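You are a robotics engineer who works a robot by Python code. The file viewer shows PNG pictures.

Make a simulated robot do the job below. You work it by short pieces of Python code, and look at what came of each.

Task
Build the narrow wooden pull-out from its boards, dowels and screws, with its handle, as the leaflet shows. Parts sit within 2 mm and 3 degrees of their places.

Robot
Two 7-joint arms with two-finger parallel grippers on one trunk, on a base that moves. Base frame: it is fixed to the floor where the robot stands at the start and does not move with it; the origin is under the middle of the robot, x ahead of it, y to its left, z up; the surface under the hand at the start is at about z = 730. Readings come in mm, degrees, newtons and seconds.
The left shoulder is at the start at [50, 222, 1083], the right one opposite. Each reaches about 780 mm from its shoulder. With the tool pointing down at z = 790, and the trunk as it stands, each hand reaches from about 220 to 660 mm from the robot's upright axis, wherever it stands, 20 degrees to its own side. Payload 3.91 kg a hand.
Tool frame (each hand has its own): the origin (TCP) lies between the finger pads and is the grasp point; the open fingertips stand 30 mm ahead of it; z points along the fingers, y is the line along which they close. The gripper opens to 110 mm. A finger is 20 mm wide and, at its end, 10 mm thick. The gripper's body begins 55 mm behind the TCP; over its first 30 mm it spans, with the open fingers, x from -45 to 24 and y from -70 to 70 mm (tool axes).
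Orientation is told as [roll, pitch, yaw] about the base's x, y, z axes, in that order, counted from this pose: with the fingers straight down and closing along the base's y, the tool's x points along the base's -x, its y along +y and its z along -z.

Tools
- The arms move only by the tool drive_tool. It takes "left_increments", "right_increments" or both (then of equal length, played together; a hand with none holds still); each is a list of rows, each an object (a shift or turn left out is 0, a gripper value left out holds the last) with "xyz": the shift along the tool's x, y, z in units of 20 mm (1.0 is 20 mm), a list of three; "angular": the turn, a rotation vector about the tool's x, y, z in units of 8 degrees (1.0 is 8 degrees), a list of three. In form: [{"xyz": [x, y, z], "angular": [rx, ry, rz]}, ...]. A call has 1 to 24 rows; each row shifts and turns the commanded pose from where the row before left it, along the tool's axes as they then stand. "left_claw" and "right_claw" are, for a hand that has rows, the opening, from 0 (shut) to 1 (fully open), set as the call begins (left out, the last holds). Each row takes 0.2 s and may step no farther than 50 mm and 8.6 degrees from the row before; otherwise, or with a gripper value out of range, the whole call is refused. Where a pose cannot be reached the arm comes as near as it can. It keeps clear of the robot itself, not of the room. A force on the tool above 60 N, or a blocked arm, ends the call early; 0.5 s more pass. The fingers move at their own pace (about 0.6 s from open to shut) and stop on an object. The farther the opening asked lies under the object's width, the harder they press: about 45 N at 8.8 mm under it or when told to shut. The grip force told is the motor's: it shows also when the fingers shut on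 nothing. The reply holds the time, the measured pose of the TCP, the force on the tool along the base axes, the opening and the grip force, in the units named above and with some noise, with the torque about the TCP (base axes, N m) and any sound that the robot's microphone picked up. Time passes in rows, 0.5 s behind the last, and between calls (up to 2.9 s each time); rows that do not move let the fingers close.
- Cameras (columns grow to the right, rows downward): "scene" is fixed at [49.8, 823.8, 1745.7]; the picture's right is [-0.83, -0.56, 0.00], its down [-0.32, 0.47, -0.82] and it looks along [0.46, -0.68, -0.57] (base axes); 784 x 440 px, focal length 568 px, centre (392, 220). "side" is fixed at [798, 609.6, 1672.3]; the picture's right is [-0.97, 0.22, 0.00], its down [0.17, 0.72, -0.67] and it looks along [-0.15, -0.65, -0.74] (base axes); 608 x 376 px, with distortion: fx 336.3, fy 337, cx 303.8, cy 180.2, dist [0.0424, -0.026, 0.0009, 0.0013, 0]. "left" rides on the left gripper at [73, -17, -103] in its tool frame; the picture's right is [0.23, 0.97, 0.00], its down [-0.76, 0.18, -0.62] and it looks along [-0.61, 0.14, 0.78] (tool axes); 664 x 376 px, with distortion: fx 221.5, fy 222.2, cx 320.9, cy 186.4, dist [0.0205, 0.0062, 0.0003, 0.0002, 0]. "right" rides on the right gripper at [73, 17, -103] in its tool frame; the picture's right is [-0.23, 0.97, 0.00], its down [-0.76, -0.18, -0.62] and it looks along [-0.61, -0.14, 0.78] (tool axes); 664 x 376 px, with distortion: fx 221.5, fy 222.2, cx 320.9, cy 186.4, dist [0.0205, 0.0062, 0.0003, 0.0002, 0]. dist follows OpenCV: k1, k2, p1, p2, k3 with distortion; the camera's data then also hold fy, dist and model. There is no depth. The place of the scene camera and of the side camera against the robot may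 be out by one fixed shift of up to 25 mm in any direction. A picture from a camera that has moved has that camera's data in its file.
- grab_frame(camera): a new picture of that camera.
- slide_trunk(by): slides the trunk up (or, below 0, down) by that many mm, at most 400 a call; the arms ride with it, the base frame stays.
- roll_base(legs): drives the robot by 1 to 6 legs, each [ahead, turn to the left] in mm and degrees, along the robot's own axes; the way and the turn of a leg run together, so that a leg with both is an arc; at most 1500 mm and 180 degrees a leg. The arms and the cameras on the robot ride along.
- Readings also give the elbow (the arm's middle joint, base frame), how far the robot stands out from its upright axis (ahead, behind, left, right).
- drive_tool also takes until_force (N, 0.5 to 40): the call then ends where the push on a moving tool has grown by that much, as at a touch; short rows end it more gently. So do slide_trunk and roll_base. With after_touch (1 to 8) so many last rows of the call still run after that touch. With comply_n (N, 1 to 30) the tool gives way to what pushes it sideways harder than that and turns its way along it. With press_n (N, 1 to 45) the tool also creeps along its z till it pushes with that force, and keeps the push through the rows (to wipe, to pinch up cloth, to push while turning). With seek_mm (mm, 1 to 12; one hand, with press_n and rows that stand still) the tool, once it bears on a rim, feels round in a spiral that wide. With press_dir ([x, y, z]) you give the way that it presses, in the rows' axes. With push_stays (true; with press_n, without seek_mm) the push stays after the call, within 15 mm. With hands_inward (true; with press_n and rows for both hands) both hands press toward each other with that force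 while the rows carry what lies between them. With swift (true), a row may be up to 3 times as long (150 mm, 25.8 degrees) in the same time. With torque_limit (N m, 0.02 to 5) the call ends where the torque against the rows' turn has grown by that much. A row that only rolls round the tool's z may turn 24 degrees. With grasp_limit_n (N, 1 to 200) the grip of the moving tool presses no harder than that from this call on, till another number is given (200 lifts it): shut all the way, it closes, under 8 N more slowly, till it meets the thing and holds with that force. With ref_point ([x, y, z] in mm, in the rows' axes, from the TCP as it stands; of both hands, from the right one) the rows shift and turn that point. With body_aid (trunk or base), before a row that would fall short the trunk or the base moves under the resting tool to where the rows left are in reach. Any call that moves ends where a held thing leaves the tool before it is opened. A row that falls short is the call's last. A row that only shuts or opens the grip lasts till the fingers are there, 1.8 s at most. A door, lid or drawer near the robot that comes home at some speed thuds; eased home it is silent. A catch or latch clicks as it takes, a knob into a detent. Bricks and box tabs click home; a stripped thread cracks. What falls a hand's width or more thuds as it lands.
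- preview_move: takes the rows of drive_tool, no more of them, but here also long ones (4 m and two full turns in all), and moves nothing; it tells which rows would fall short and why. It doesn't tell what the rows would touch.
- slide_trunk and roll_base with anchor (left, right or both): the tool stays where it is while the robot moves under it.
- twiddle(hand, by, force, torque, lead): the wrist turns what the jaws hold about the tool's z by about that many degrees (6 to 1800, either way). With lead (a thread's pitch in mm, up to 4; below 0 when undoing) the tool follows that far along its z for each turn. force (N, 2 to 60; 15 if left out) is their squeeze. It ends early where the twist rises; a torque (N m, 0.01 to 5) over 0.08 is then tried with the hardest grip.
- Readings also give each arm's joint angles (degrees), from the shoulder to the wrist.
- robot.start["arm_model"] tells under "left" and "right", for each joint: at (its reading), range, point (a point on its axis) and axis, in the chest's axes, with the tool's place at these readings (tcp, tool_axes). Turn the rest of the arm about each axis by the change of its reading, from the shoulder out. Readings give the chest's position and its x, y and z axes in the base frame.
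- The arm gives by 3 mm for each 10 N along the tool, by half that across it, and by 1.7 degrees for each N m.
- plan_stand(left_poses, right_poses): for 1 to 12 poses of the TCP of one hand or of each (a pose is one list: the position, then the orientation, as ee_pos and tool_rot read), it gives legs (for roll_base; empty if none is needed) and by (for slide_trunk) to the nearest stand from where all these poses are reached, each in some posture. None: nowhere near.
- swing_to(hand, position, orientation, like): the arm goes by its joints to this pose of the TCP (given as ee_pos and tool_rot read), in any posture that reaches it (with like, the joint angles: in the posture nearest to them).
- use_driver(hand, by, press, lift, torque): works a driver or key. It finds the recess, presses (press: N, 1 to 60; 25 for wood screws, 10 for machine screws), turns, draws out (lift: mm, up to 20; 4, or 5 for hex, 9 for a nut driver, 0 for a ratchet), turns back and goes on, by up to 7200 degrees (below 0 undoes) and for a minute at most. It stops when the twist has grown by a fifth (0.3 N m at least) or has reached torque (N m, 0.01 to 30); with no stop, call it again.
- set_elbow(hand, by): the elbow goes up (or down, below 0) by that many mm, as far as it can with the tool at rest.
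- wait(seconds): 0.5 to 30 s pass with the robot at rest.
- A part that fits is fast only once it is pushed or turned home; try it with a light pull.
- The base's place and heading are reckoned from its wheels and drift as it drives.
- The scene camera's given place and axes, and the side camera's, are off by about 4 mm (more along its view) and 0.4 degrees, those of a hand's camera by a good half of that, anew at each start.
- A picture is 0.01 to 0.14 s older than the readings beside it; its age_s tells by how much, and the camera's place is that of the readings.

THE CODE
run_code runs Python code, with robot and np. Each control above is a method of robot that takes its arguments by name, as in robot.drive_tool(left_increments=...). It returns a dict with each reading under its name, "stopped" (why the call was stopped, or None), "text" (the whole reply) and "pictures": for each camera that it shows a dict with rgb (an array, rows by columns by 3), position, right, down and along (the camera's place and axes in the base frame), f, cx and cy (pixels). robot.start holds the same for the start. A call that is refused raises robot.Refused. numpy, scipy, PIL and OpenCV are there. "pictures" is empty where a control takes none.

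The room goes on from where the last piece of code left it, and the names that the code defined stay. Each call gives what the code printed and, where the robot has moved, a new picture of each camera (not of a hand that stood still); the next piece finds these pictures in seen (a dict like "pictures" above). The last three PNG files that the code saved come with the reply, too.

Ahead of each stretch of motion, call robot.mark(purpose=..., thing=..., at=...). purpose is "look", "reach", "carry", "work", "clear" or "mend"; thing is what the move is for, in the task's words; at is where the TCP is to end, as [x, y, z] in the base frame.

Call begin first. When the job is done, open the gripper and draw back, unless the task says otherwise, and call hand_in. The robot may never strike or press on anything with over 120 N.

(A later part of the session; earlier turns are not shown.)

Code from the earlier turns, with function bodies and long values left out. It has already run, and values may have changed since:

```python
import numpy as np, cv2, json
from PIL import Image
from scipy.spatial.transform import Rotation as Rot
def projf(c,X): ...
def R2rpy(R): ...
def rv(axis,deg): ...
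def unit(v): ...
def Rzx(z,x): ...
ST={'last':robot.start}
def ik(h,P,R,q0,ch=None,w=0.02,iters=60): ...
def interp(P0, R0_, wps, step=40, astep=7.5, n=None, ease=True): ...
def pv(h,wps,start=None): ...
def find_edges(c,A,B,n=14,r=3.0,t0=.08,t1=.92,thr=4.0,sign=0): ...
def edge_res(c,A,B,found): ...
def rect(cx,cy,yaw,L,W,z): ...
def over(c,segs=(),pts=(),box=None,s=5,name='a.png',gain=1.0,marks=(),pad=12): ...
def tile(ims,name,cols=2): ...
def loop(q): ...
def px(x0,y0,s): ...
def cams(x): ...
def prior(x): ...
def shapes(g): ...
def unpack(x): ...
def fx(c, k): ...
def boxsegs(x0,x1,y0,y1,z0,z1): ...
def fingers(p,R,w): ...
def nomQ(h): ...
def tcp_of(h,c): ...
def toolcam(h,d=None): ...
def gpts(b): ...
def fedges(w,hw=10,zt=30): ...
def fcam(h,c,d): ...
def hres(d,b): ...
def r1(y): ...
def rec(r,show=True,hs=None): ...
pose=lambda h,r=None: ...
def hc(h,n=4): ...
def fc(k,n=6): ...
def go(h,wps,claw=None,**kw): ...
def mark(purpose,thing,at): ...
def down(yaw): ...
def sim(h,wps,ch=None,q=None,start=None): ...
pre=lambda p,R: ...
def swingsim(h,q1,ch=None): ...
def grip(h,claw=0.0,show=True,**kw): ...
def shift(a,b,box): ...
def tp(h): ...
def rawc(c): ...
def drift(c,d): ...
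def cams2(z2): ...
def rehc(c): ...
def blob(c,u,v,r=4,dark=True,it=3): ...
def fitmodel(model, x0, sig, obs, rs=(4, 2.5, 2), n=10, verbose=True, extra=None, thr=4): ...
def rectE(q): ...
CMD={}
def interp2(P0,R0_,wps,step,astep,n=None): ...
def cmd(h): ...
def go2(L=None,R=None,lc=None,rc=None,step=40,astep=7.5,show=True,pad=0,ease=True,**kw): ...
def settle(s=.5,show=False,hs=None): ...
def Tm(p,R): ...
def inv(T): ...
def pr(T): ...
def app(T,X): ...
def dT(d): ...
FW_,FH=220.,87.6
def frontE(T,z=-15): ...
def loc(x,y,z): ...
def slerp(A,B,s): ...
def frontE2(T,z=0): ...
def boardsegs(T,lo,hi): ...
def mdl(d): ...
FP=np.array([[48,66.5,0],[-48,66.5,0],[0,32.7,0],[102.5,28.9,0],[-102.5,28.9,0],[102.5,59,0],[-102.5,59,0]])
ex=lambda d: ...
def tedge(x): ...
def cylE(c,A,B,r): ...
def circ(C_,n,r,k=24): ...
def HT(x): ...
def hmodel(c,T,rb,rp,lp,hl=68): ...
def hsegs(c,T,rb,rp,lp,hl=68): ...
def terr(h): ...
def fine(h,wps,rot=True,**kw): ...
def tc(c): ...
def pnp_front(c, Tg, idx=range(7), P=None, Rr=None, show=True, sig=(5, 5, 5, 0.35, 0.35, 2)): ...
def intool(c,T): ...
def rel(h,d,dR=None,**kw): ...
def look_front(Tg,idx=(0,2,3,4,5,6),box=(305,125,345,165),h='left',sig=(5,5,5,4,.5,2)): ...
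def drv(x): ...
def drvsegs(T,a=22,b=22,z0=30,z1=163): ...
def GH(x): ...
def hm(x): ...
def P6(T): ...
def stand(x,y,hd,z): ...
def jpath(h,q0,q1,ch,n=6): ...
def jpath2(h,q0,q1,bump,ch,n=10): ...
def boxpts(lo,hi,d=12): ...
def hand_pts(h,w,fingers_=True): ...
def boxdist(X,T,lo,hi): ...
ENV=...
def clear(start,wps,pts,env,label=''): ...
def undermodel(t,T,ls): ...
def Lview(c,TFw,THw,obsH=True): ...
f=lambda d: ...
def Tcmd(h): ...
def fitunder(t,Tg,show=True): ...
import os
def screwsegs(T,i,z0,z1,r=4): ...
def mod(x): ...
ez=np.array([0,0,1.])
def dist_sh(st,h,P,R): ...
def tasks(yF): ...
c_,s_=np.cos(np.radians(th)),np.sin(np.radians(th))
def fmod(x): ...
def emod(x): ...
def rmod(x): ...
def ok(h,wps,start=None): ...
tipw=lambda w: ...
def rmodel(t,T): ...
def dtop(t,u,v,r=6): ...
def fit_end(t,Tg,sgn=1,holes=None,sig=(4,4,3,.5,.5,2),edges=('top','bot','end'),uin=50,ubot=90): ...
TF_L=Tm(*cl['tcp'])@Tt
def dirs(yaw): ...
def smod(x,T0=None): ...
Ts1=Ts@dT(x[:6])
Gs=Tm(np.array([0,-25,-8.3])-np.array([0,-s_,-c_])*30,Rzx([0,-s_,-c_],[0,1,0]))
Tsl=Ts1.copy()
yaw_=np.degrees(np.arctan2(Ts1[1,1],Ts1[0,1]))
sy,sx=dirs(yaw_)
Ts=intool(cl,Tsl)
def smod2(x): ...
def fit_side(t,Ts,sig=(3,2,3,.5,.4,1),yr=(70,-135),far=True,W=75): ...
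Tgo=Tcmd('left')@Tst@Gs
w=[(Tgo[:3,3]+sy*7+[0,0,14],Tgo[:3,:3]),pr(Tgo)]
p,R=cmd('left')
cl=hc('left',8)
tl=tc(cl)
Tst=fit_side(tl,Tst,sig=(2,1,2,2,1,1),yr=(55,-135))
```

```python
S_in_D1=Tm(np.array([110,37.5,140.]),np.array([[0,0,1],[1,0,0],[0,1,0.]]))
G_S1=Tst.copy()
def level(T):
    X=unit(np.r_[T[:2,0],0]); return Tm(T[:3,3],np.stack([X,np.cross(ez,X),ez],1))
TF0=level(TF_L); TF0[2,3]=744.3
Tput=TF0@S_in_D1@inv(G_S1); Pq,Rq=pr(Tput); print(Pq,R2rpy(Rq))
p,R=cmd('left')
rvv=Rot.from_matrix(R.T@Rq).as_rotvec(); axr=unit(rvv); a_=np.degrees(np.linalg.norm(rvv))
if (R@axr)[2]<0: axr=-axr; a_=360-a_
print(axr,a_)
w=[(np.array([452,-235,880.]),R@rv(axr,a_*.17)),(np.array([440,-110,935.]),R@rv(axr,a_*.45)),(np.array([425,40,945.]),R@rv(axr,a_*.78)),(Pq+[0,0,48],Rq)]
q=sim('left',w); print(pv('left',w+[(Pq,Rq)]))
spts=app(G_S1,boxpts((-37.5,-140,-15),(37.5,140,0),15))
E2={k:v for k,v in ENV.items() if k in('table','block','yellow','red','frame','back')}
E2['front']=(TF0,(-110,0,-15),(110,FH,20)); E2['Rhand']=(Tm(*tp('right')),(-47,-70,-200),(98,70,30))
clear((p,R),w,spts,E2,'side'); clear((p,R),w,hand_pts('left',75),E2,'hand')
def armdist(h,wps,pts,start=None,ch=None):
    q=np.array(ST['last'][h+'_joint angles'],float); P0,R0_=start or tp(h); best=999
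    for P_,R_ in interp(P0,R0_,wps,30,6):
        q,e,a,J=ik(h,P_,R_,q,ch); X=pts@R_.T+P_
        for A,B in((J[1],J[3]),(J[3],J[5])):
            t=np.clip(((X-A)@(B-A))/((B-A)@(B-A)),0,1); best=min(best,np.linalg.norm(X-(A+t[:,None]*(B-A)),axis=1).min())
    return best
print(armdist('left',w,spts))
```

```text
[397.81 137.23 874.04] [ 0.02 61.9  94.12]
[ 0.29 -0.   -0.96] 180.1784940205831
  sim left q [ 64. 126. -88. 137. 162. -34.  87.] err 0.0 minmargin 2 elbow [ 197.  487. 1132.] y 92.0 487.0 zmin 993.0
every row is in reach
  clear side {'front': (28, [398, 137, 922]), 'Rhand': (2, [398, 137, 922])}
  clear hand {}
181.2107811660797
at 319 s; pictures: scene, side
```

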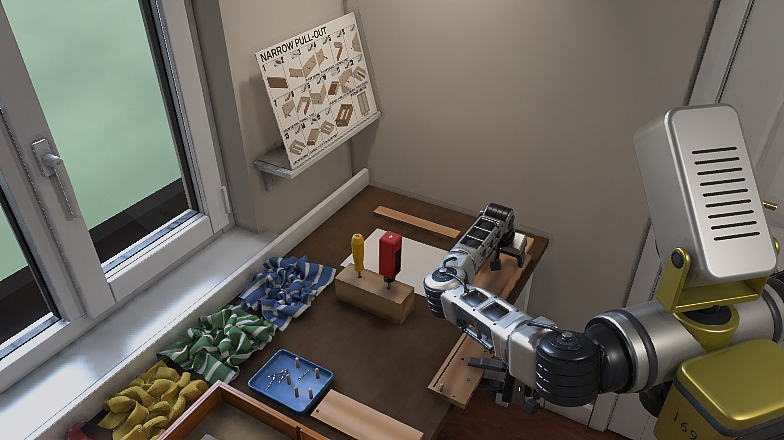

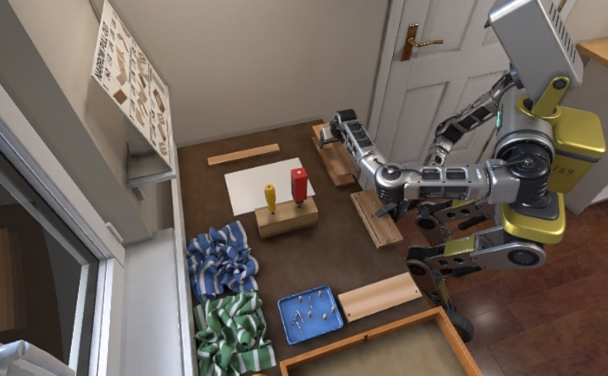

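```python
r=go('left',w,step=32,astep=7)
cl=hc('left',10); tl=tc(cl); G_S1=fit_side(tl,G_S1,sig=(2,1,2,2,1,1),yr=(55,-135)); print('tool in side',(inv(G_S1))[:3,3].round(2),R2rpy(inv(G_S1)[:3,:3]))
Tg=intool(cl,TF0)
over(tl,segs=boardsegs(Tg,(-110,0,-15),(110,FH,0))+[circ(app(Tg,FP[3]+[0,0,20]),Tg[:3,2],3.3)],box=(240,150,370,245),s=9,name='a.png',gain=1.2)
```

```text
t=327.4 stopped=None
  L p=[399.1 136.5 923.2] rpy=[ 0.  61.3 94. ] F=[-0.2, 0.6, -2.4] T=[0.04, -0.01, 0.0] w=74.6 g=45.0 q=[73, 126, -91, 136, 152, -36, 98] el=[186, 490, 1104]
  | stops so far: 1
  err left [-1.28  0.76 -1.17] 0.62
fit [-0.35  2.52  0.   -0.22 -0.2  -0.07] [('f', 24, 0.05, 0.1), ('l', 22, 0.05, 0.47), ('r', 22, -0.11, 0.34)]
tool in side [  0.27 -12.85  18.52] [ -0.52 -27.88 -89.67]
at 328 s; pictures: scene, left, side, a.png
```

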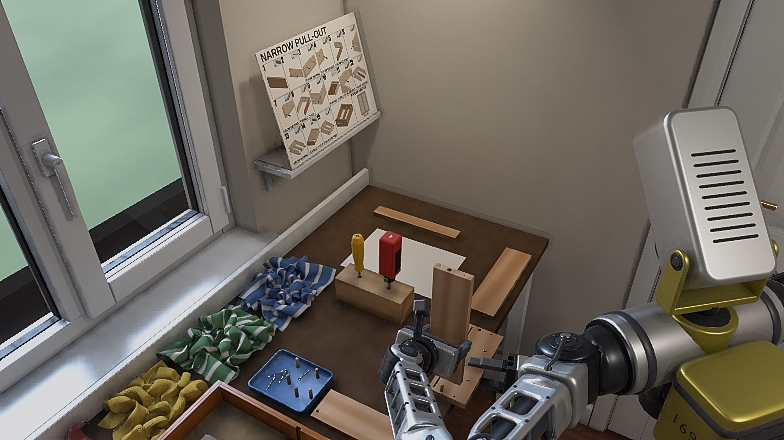

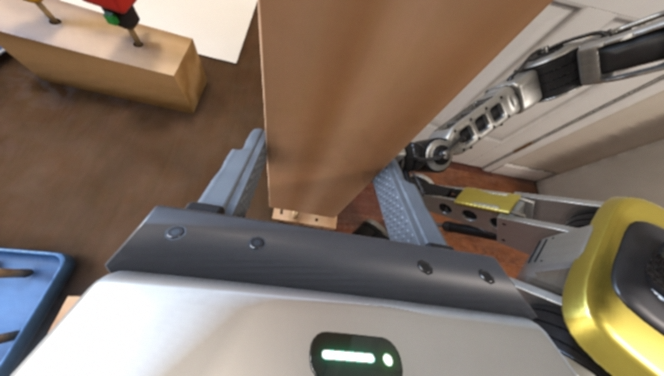

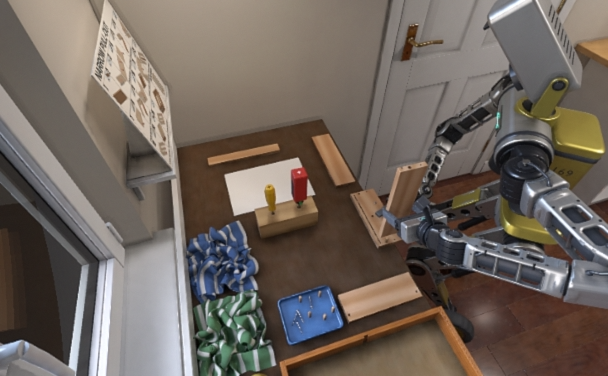

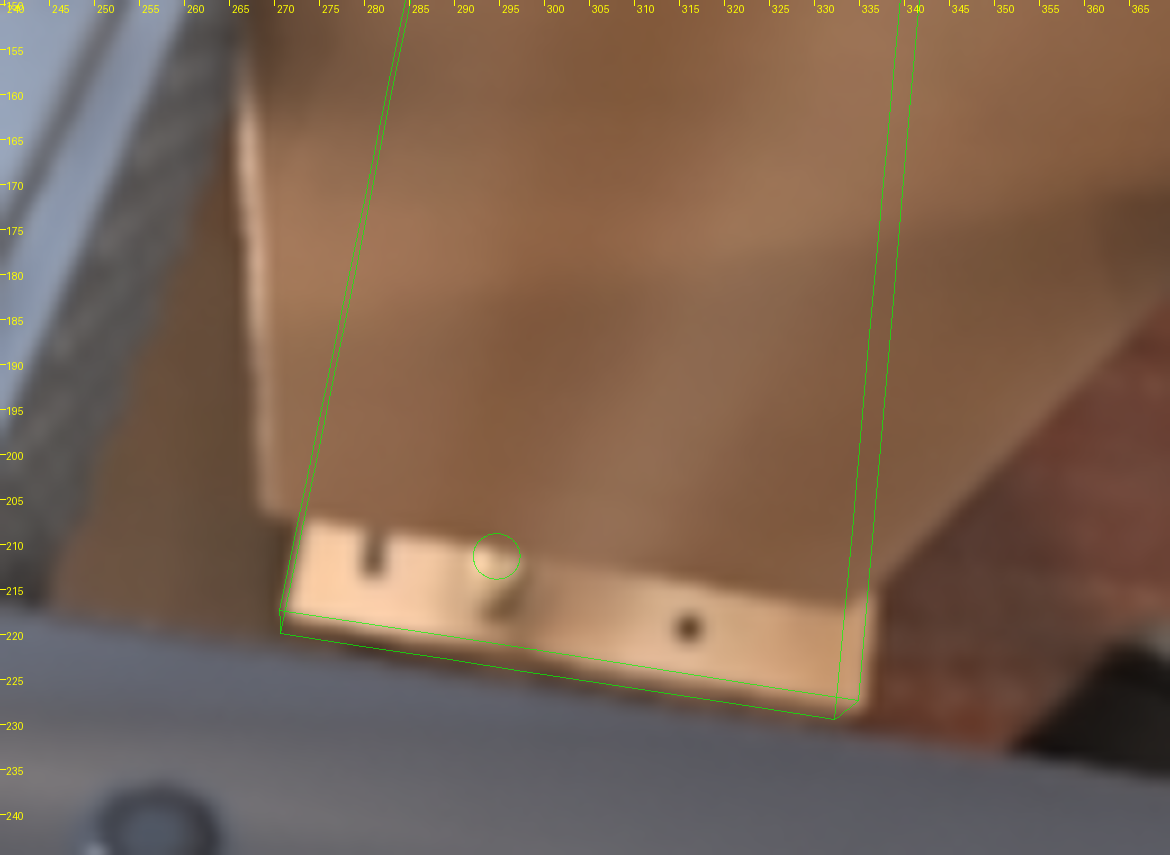

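```python
def pair_fit(t,Gside,Tg,S_in_D,sgn=1,hole=True,sside=(1,.3,1,1,.7,.7),sfront=(4,4,1,.3,.3,1.5),ut=(109,101),yr=(55,-135),endy=-140):
    def ms(x):
        T=Gside@dT(x); return {'f':tuple(app(T,[[35,endy,0],[-35,endy,0]])),'l':tuple(app(T,[[-37.5,yr[0],0],[-37.5,yr[1],0]])),'r':tuple(app(T,[[37.5,yr[0],0],[37.5,yr[1],0]]))}
    xs=fitmodel(ms,np.zeros(6),sside,[(t,k,(.03,.97)) for k in 'flr'],rs=(2.5,2,1.5),n=24,thr=3); G=Gside@dT(xs)
    C=Tm(np.array([102.5*sgn,40,0]),np.eye(3)); i=5 if sgn>0 else 6
    def mf(x):
        T=Tg@C@dT(x)@inv(C); return {'top':tuple(app(T,[[ut[0]*sgn,FH,0],[ut[1]*sgn,FH,0]])),'bot':tuple(app(T,[[ut[0]*sgn,0,0],[ut[1]*sgn,0,0]])),'end':tuple(app(T,[[110*sgn,3,0],[110*sgn,FH-3,0]]))}
    hb=blob(t,*projf(t,app(Tg,FP[i]))[0],3) if hole else None
    xf=fitmodel(mf,np.zeros(6),sfront,[(t,'end',(.03,.97)),(t,'top',(.1,.9)),(t,'bot',(.1,.9))],rs=(3,2,1.5),n=10,thr=3,extra=(lambda x:((projf(t,app(Tg@C@dT(x)@inv(C),FP[i]))[0]-hb)/.12)) if hole else None)
    T=Tg@C@dT(xf)@inv(C); E=inv(T)@G@inv(S_in_D)   # the side's drawer frame seen in the front's
    j=3 if sgn>0 else 4
    print('dowel hole offset',(app(E,FP[j])-FP[j]).round(2),'pilot offset',(app(E,FP[i])-FP[i]).round(2),'rot',np.degrees(Rot.from_matrix(E[:3,:3]).as_rotvec()).round(2))
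    return G,T
G0=Tst.copy(); G0[:3,3]+=G0[:3,1]*0.4
G1,Tf=pair_fit(tl,G0,Tg,S_in_D1)
print((inv(G1))[:3,3].round(2),R2rpy(inv(G1)[:3,:3]))
```

```text
fit [-0.38  0.24 -0.08 -0.05 -0.39 -0.06] [('f', 23, 0.11, 0.11), ('l', 21, 0.09, 0.33), ('r', 21, -0.17, 0.34)]
fit [ 0.93  1.03  0.5  -0.01  0.02  0.09] [('end', 10, 0.17, 0.12), ('top', 10, -0.06, 0.07), ('bot', 10, -0.08, 0.03)]
dowel hole offset [-0.49 -2.52 49.13] pilot offset [-0.13 -2.52 49.1 ] rot [-0.07 -0.67 -0.68]
[  0.35 -10.92  18.65] [ -0.73 -28.05 -89.59]
at 328 s; pictures: none, as the robot has not moved
```

```python
def to_gap(h,G,Tf,S_in_D,gap,off=(0,0)):
    return Tcmd(h)@Tf@Tm(np.array([off[0],off[1],gap],float),np.eye(3))@S_in_D@inv(G)
Tn=to_gap('left',G1,Tf,S_in_D1,24); w=[pr(Tn)]; assert ok('left',w)
r=go('left',w,step=12)
cl=hc('left',10); tl=tc(cl); Tg=G1@inv(S_in_D1)@Tm(np.array([0,0,-24.]),np.eye(3))
G2,Tf=pair_fit(tl,G0,Tg,S_in_D1,hole=False,ut=(109.5,105))
over(tl,segs=boardsegs(Tf,(90,0,-15),(110,FH,0))+[circ(app(Tf,FP[5]),Tf[:3,2],2.2)],box=(255,190,355,240),s=12,name='a.png',gain=1.2)
```

```text
t=331.5 stopped=None
  L p=[395.5 137.7 896.3] rpy=[ 0.1 61.9 94.5] F=[0.2, -0.3, -2.3] T=[0.05, 0.04, 0.02] w=74.6 g=45.0 q=[80, 126, -102, 136, 146, -36, 98] el=[183, 496, 1077]
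  | stops so far: 1
  err left [-0.46  0.99  0.35] 0.81
fit [-0.44  0.15 -0.03 -0.15 -0.63 -0.06] [('f', 15, 0.09, 0.41), ('l', 20, 0.08, 0.12), ('r', 22, -0.13, 0.38)]
fit [ 0.81 -1.35 -0.95 -0.05  0.01 -3.47] [('end', 10, -0.03, 0.74), ('top', 8, -0.22, 0.54), ('bot', 10, 0.07, 0.08)]
dowel hole offset [ 0.04  1.29 24.84] pilot offset [-1.65  1.24 24.86] rot [ 0.05 -0.11  3.22]
at 333 s; pictures: scene, left, side, a.png
```

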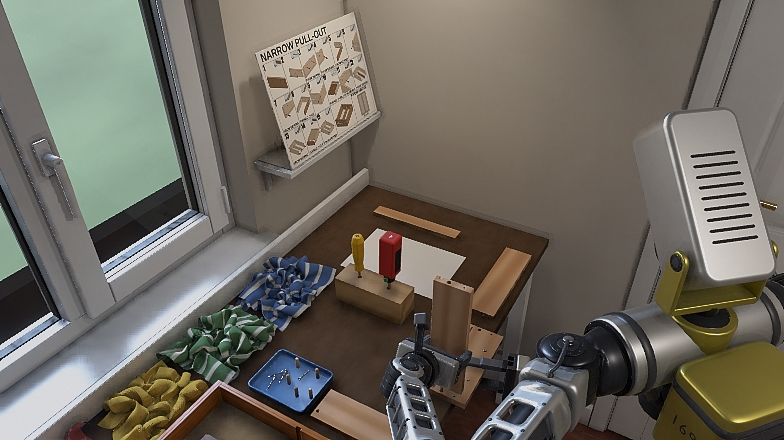

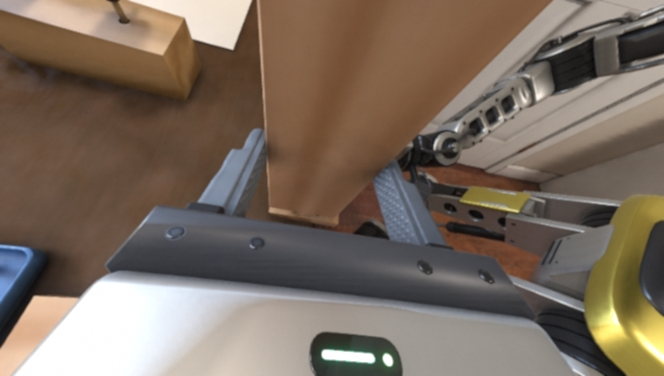

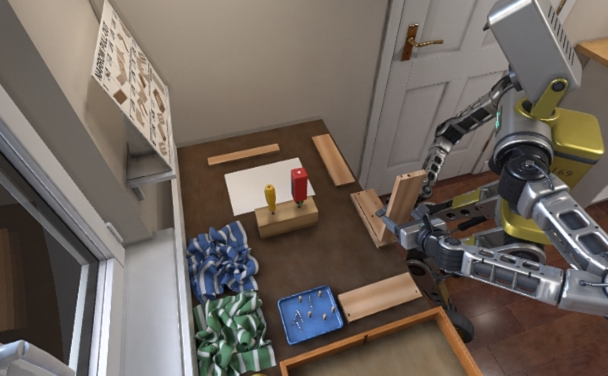

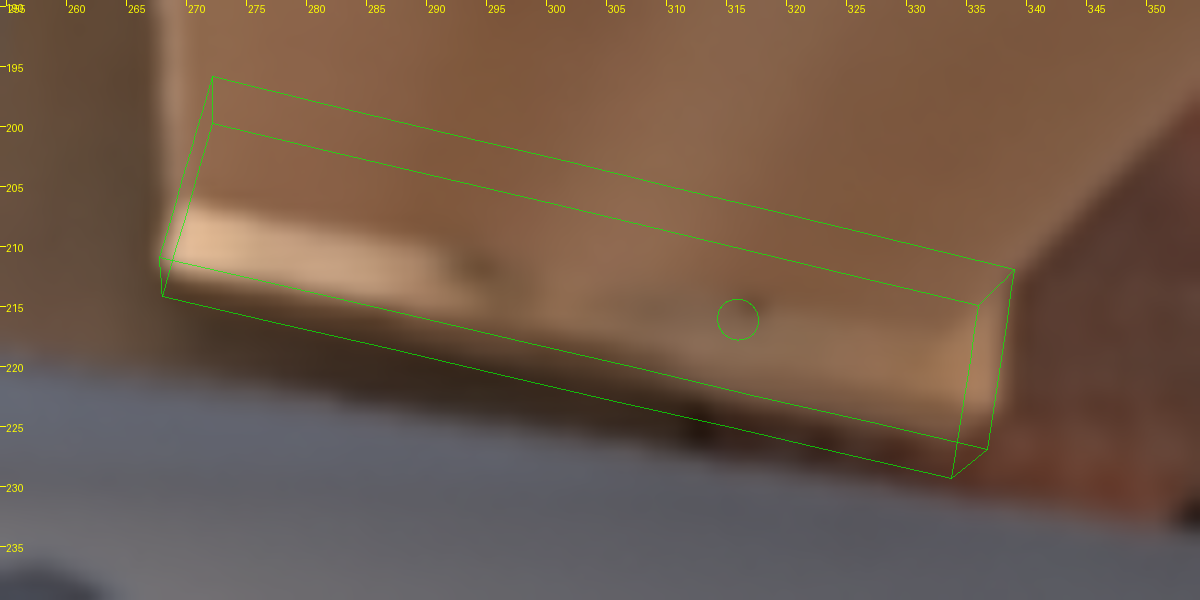

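```python
over(tl,segs=boardsegs(Tg,(90,0,-15),(110,FH,0))+[circ(app(Tg,FP[5]),Tg[:3,2],2.2),circ(app(Tg,FP[3]),Tg[:3,2],4),app(G1,[[-37.5,-100,0],[-37.5,-140,0],[37.5,-140,0],[37.5,-100,0]])],box=(255,190,355,240),s=14,name='a.png',gain=1.5)
over(tl,box=(255,190,355,240),s=14,name='b.png',gain=1.5)
```

```text
at 333 s; pictures: a.png, b.png
```

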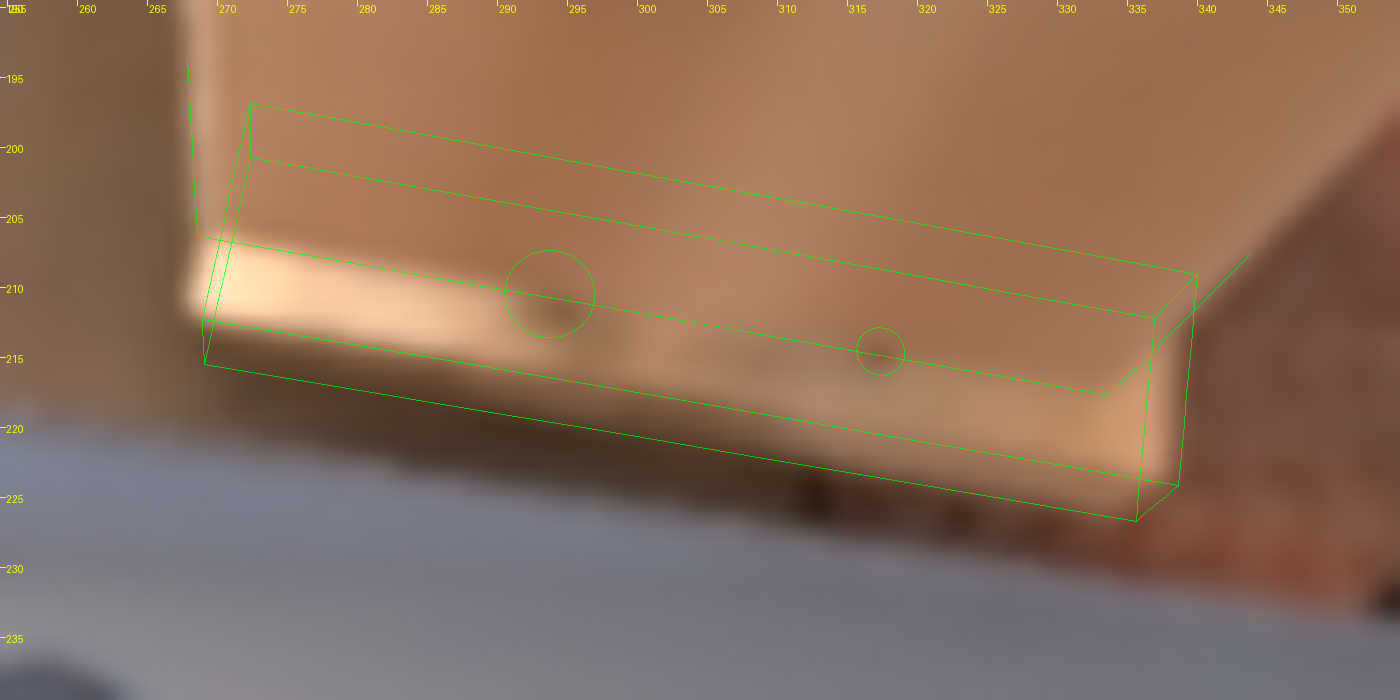

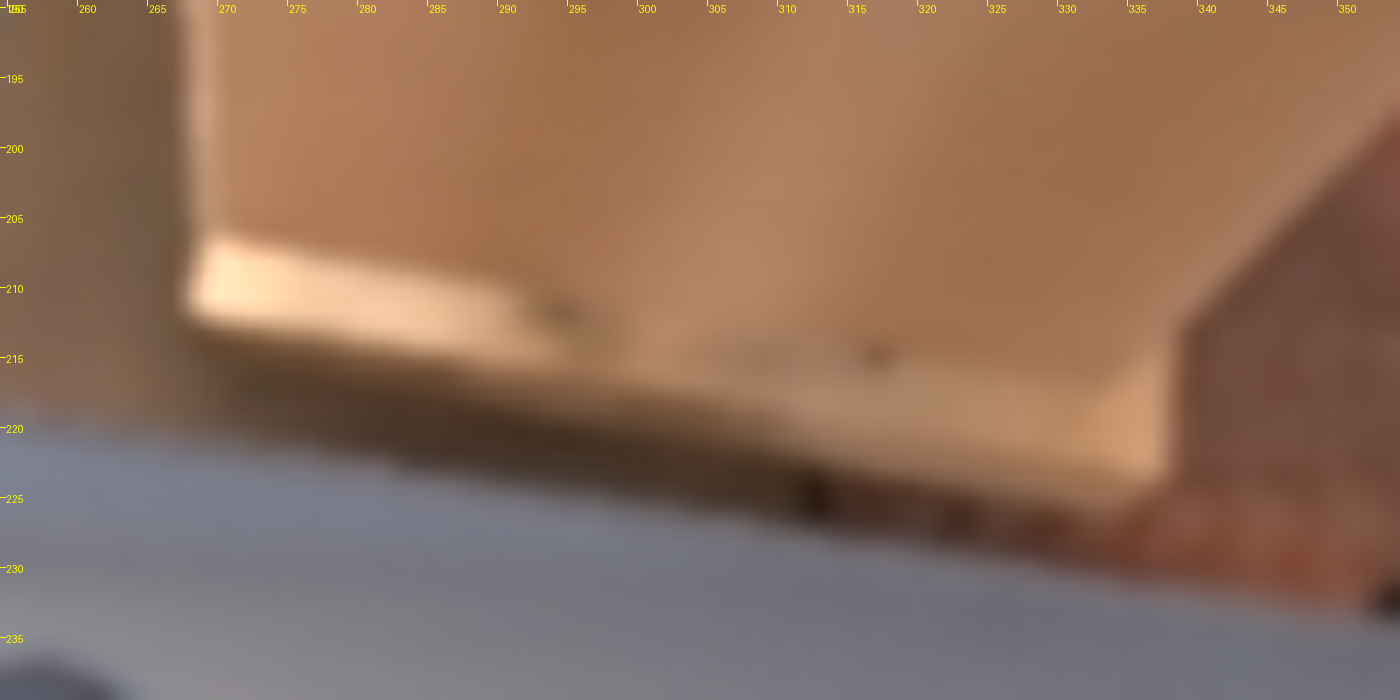

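```python
Tf=Tg.copy()
w=[pr(to_gap('left',G1,Tf,S_in_D1,21.5,(0,-.6))),pr(to_gap('left',G1,Tf,S_in_D1,-1,(0,-.6)))]
z0=tp('left')[0][2]; DN1=-Tf[:3,2]
mark('work','first side pressed onto the dowel',w[1][0])
r=go('left',w,step=2.5,ease=False,until_force=7)
print('sank',z0-tp('left')[0][2]); settle(.5,True); print(ST['last']['left_mean force'],ST['last']['right_mean force'])
cl=hc('left',10); tl=tc(cl); over(tl,box=(255,190,355,240),s=14,name='b.png',gain=1.5)
```

```text
t=334.6 stopped=stopped in row 7 (left hand): the force on the tool changed by as much as was asked; the commanded pose now lies on the row's line, as far along as the tool got
  L p=[395.7 137.5 887. ] rpy=[ 0.2 61.9 94.6] F=[0.3, -1.1, -3.8] T=[0.06, -0.03, 0.02] w=74.6 g=44.9 q=[81, 125, -104, 135, 146, -35, 96] el=[189, 494, 1070]
  | stops so far: 1 | stopped in row 7 (left hand): the force on the tool changed by as much as was asked; the commanded pose now lies on the row's line, as far along as the tool got
  err left [ -0.08   0.93 -15.4 ] 0.77
sank 9.18718167404711
t=335.2 stopped=None
  L p=[395.7 137.4 887. ] rpy=[ 0.2 61.9 94.6] F=[-0.6, -0.9, -3.5] T=[0.09, 0.0, -0.01] w=74.6 g=45.3 q=[80, 125, -104, 135, 146, -35, 96] el=[189, 494, 1074]
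  R p=[370.8   4.1 720.7] rpy=[ 90.4  -0.1 -69.6] F=[-0.6, 0.7, 0.5] T=[-0.04, -0.02, 0.05] w=50.4 g=45.3 q=[29, 8, -91, 85, -83, -29, -154] el=[-8, -261, 792]
  | stops so far: 1
[0.13, -0.53, -3.8] [-0.34, 0.75, -0.08]
at 336 s; pictures: scene, left, side, b.png
```

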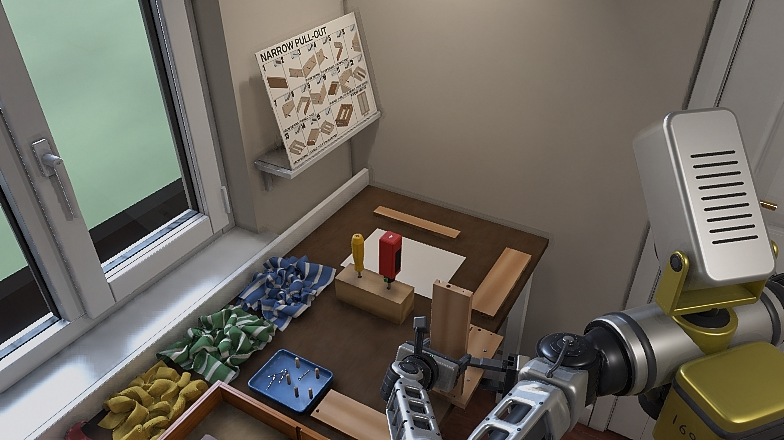

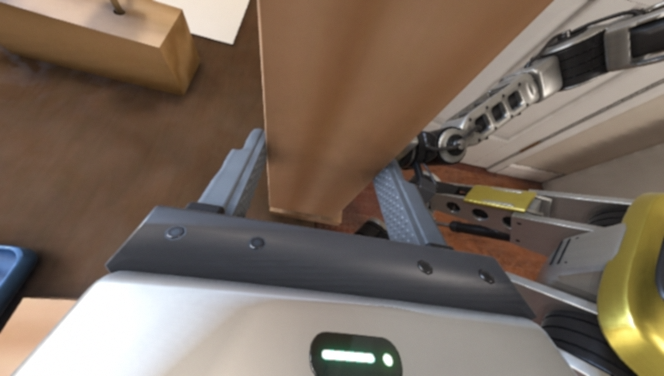

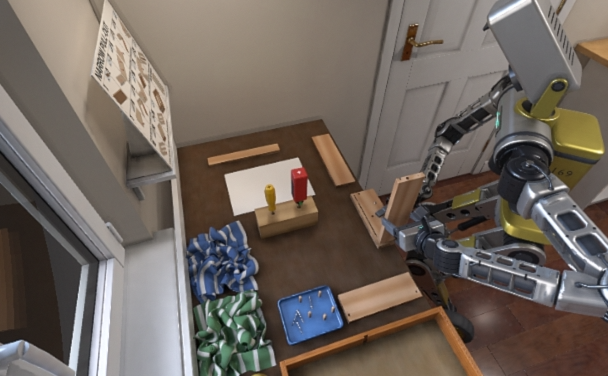

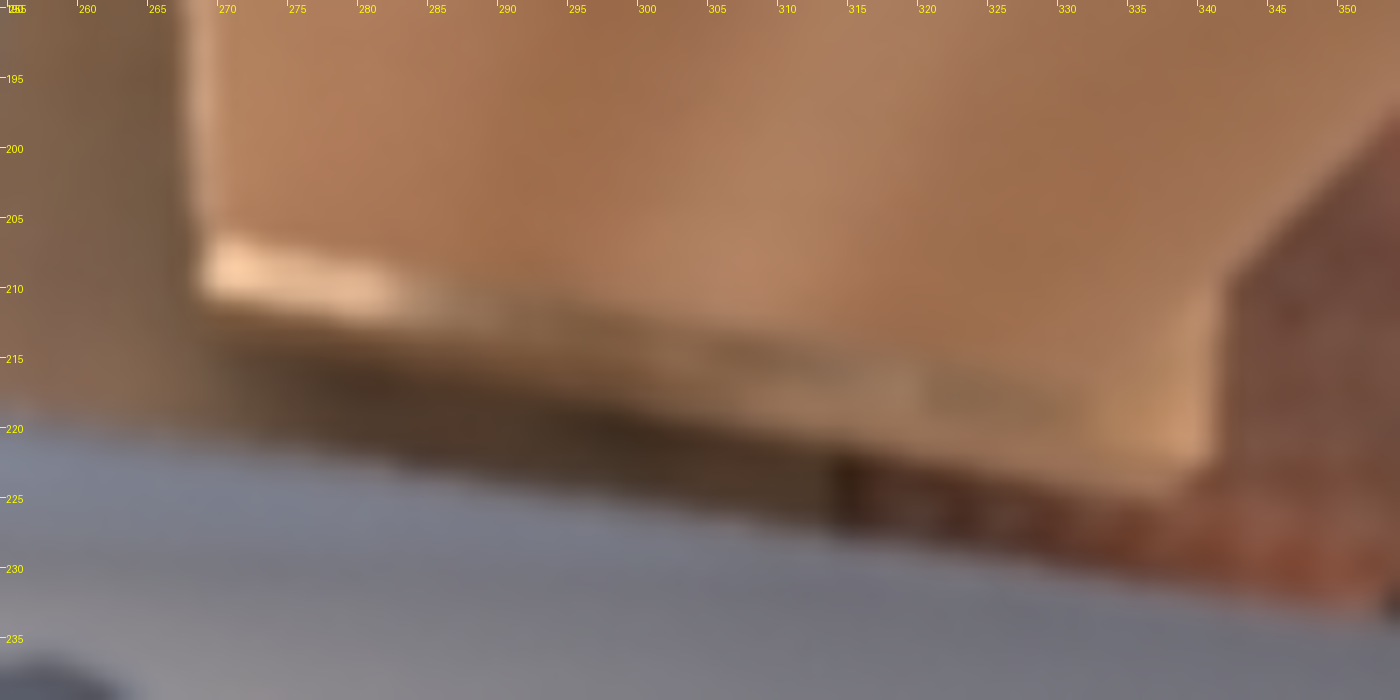

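```python
z1=tp('left')[0][2]
r=rec(robot.drive_tool(left_increments=[{'xyz':[0,0,0]}]*10,press_n=25,press_dir=[float(v) for v in DN1])); CMD.pop('left',None)
print('sank',z1-tp('left')[0][2],r.get('left_mean force'))
cl=hc('left',10); tl=tc(cl); Tg0=G1@inv(S_in_D1)
over(tl,segs=boardsegs(Tg0,(100,0,-15),(110,FH,0)),box=(255,190,355,240),s=14,name='b.png',gain=1.5)
cd=fc('side'); cs=fc('scene')
tile([over(cd,box=(355,190,425,255),s=11,name=None),over(cs,box=(415,340,495,415),s=10,name=None)],'a.png')
```

```text
t=340.4 stopped=None
  L p=[395.6 135.6 880.3] rpy=[-0.4 62.9 93.9] F=[0.3, 0.6, 21.2] T=[-0.27, -0.01, 0.0] w=74.6 g=45.5 q=[82, 124, -107, 134, 147, -34, 93] el=[195, 497, 1068]
  R p=[369.2   4.  720.3] rpy=[ 90.3  -0.1 -69.8] F=[1.3, 0.4, -0.4] T=[-0.03, 0.1, 0.04] w=50.4 g=44.9 q=[29, 8, -91, 84, -83, -29, -154] el=[-8, -261, 792]
  | stops so far: 1
sank 6.656626274763084 [0.13, 0.91, 15.88]
at 343 s; pictures: scene, left, side, b.png, a.png
```

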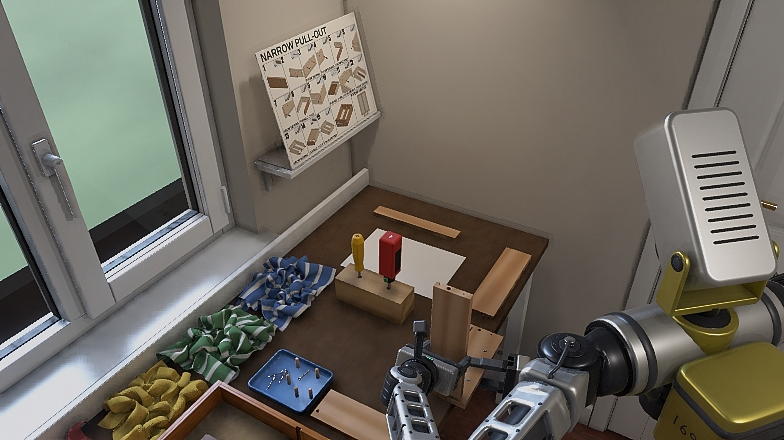

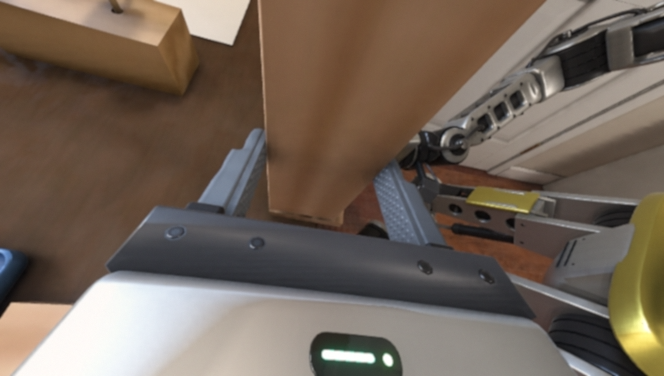

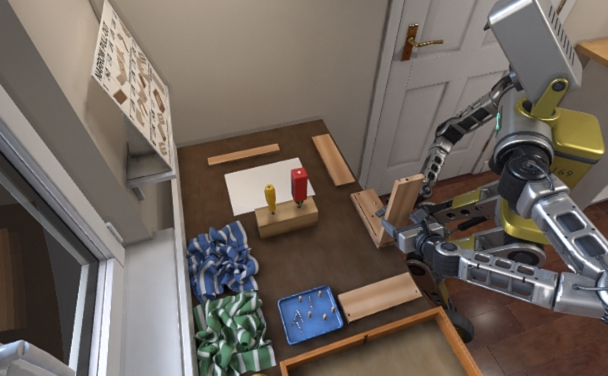

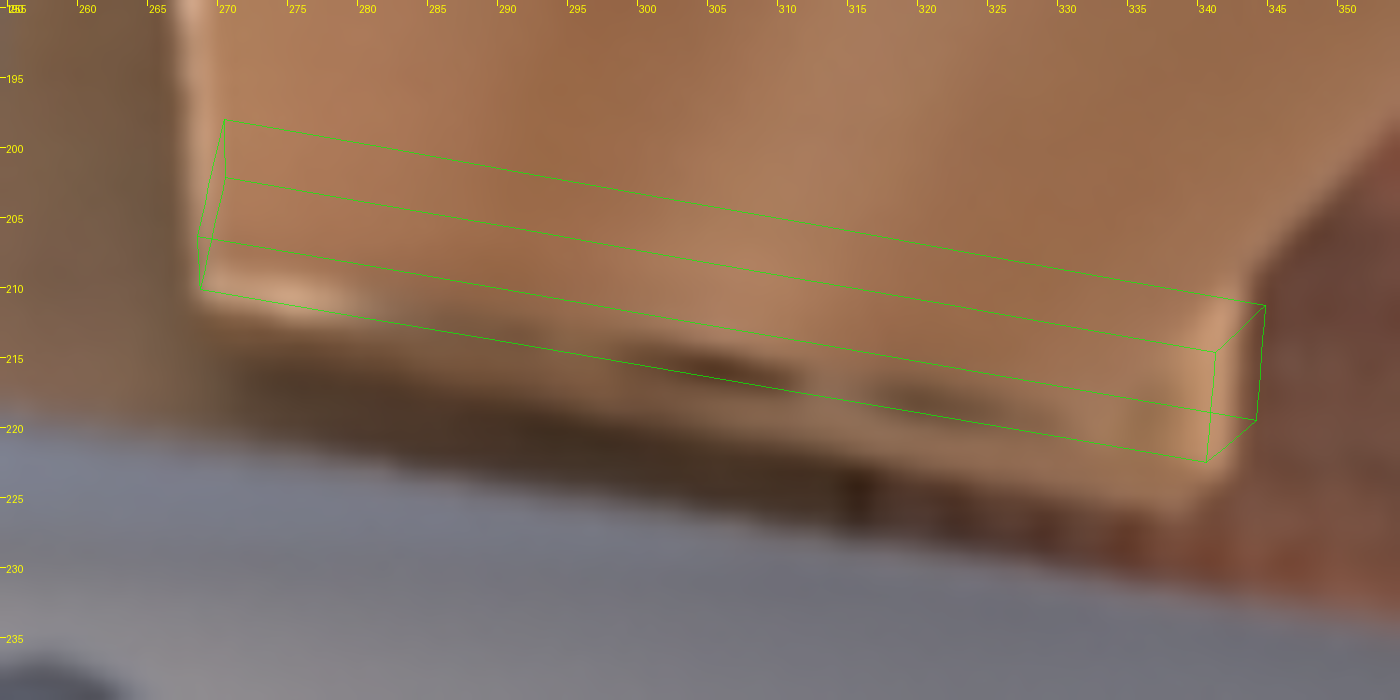

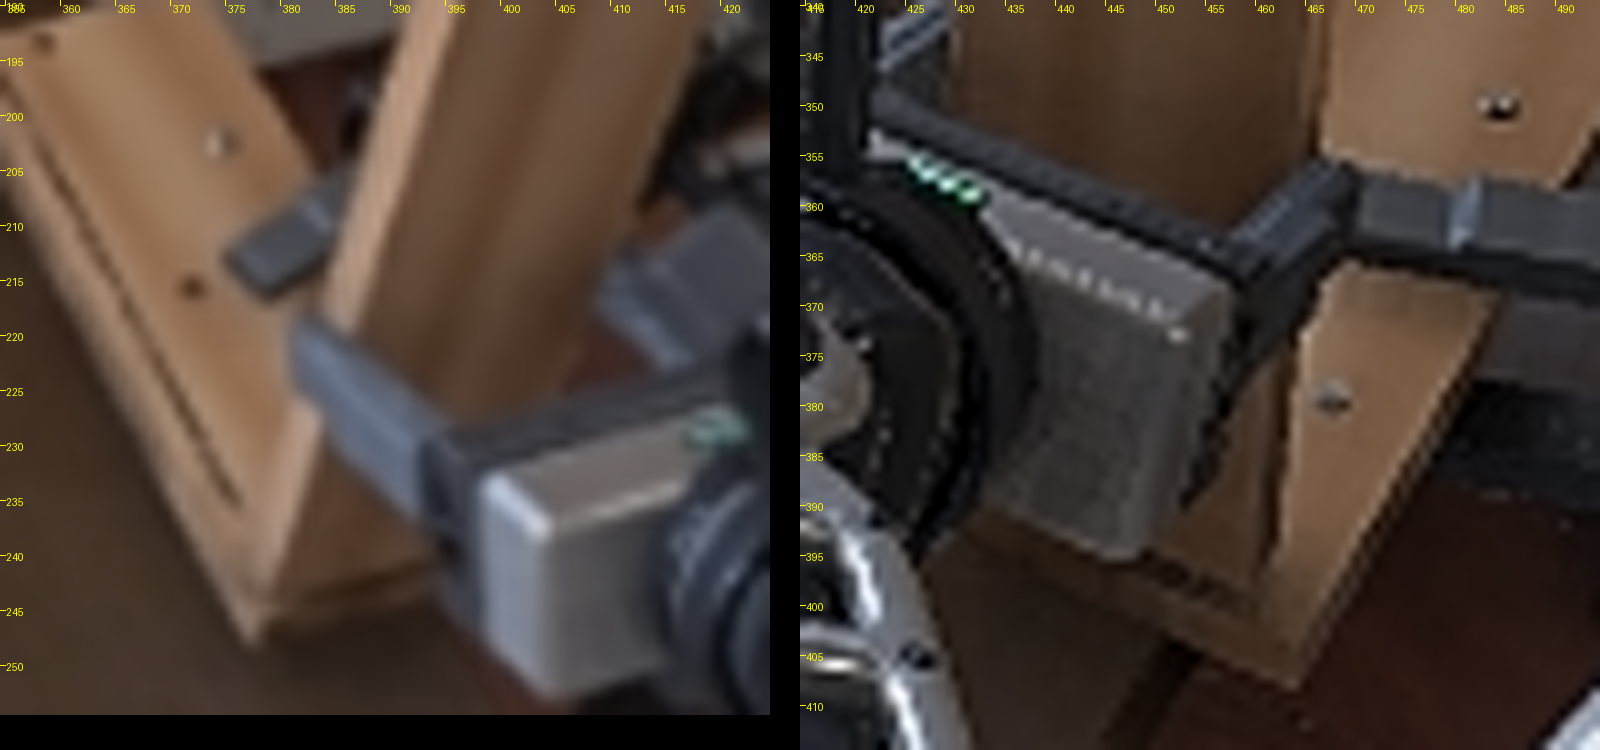

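```python
p,R=tp('left'); z1=p[2]
dl=R.T@(TF0[:3,0]*3.0); 
# which way round tool y lowers the pitch
sg=1 if R2rpy(R@rv([0,1,0],1))[1]<R2rpy(R)[1] else -1; print(sg)
rows=[{'xyz':[float(v) for v in dl/20/5],'angular':[0,sg*1.7/8/5,0]}]*5+[{'xyz':[0,0,0]}]*8
r=rec(robot.drive_tool(left_increments=rows,press_n=42,press_dir=[float(v) for v in DN1])); CMD.pop('left',None)
print('sank',z1-tp('left')[0][2],r.get('left_mean force'))
cl=hc('left',10); tl=tc(cl)
over(tl,segs=boardsegs(Tg0,(100,0,-15),(110,FH,0)),box=(255,190,355,240),s=14,name='b.png',gain=1.5)
cd=fc('side'); cs=fc('scene')
tile([over(cd,box=(355,190,425,255),s=11,name=None),over(cs,box=(415,340,495,415),s=10,name=None)],'a.png')
```

```text
-1
t=348.3 stopped=None
  L p=[395.4 137.8 867.3] rpy=[-0.6 62.8 94. ] F=[-0.3, -1.2, 33.6] T=[-0.81, -0.05, 0.01] w=74.6 g=45.0 q=[83, 124, -111, 133, 148, -33, 90] el=[193, 495, 1064]
  R p=[368.8   4.  720.3] rpy=[ 90.3  -0.1 -69.8] F=[1.8, 1.6, -2.5] T=[0.0, 0.12, -0.04] w=50.4 g=45.5 q=[29, 8, -91, 84, -83, -29, -155] el=[-8, -257, 793]
  | stops so far: 1
sank 13.073222149248977 [0.59, -2.65, 33.04]
at 351 s; pictures: scene, left, side, b.png, a.png
```

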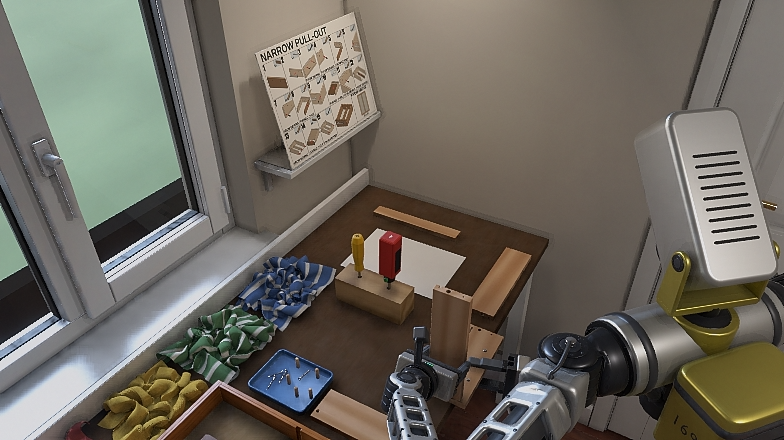

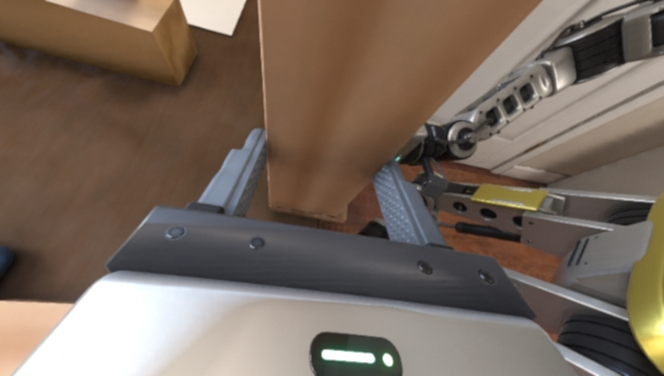

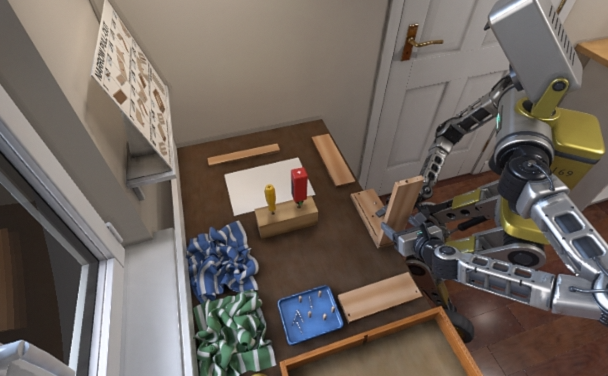

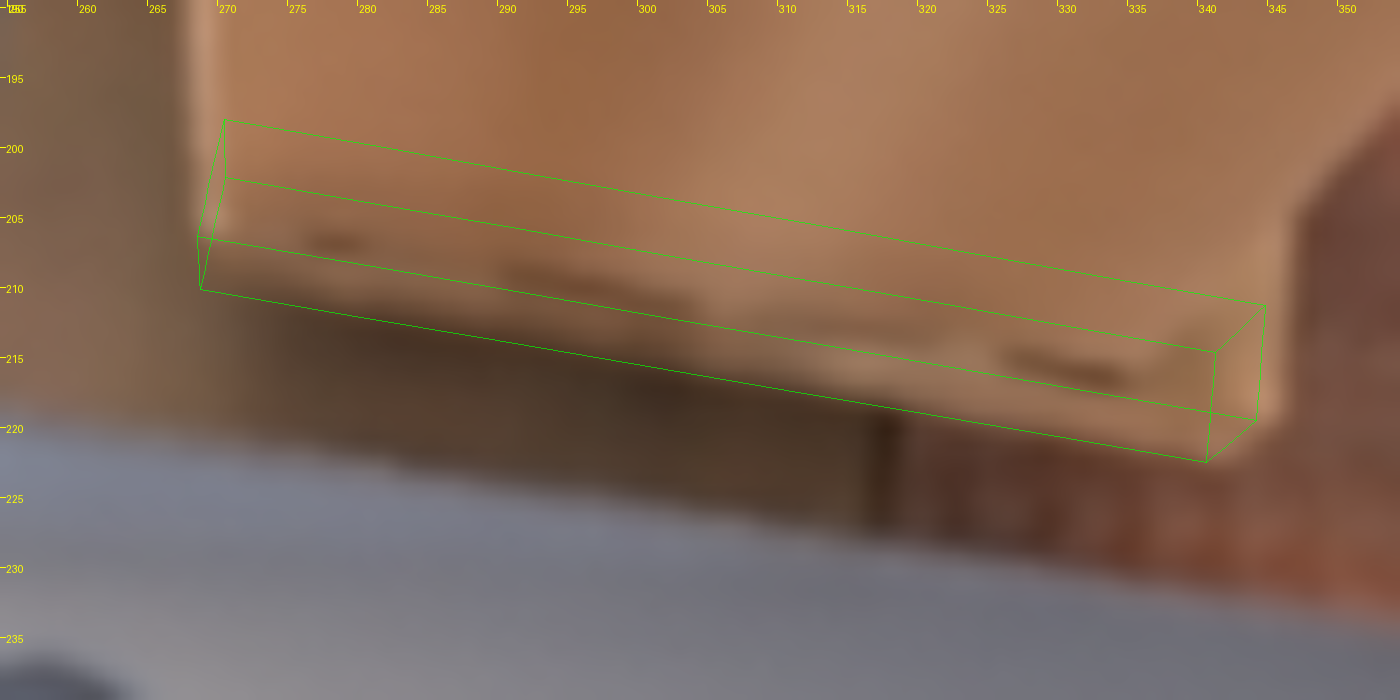

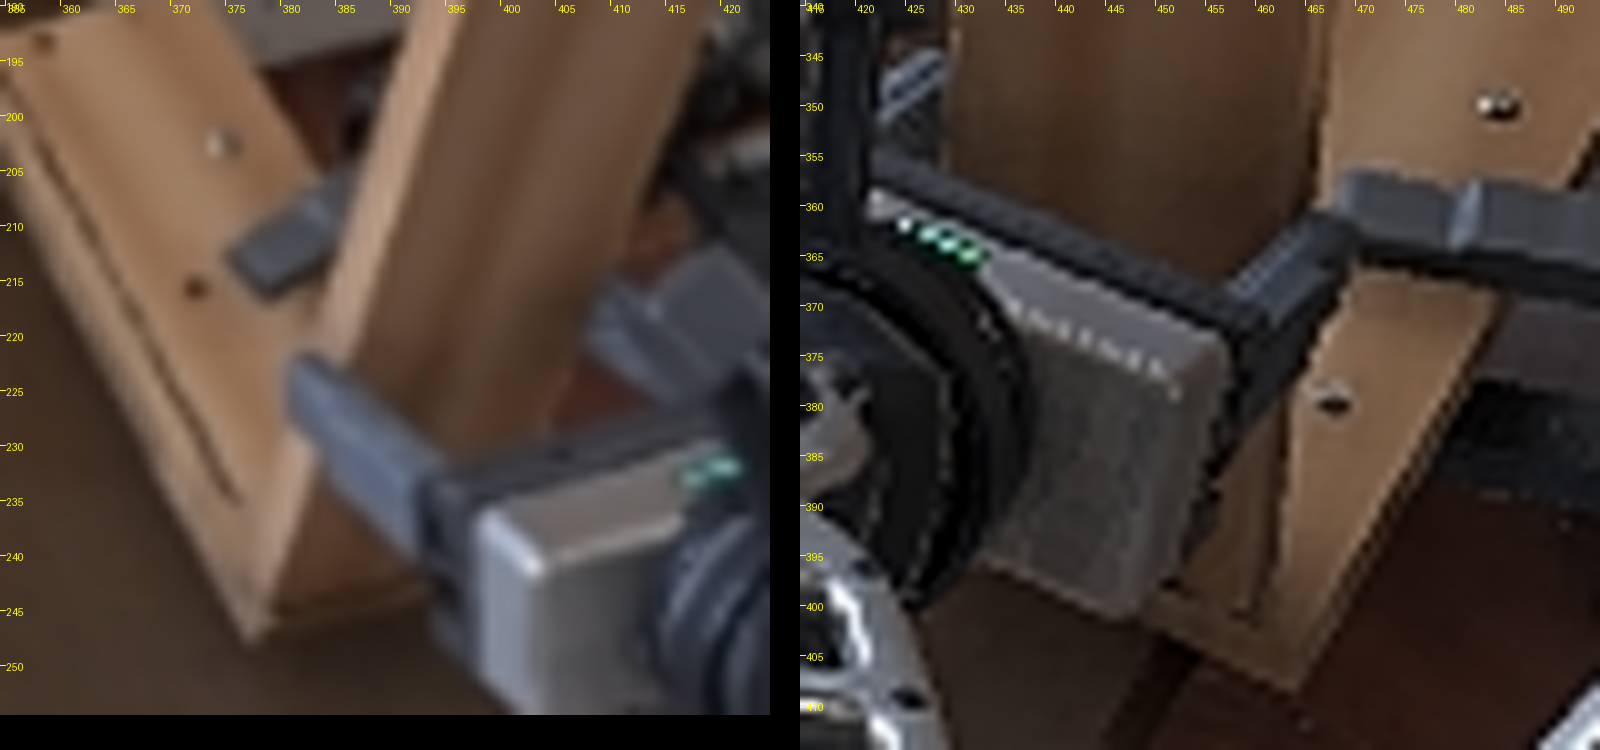

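```python
fs=sorted([f for f in os.listdir('pics') if f.endswith('_scene.png')],key=lambda s:int(s.split('_')[0])); print(fs[-24:])
def loadc(f,base):
    c=dict(base); c['rgb']=np.array(Image.open('pics/'+f).convert('RGB')); c.pop('rgbf',None); return c
ims=[]
sel=fs[-18:]
for f in sel: ims.append(over(loadc(f,cs),box=(428,255,480,305),s=5,name=None))
tile(ims,'a.png',6)
```

```text
['1213_scene.png', '1226_scene.png', '1238_scene.png', '1250_scene.png', '1262_scene.png', '1277_scene.png', '1280_scene.png', '1294_scene.png', '1308_scene.png', '1324_scene.png', '1344_scene.png', '1345_scene.png', '1346_scene.png', '1347_scene.png', '1348_scene.png', '1349_scene.png', '1350_scene.png', '1370_scene.png', '1371_scene.png', '1372_scene.png', '1373_scene.png', '1374_scene.png', '1375_scene.png', '1376_scene.png']
at 351 s; pictures: a.png
```

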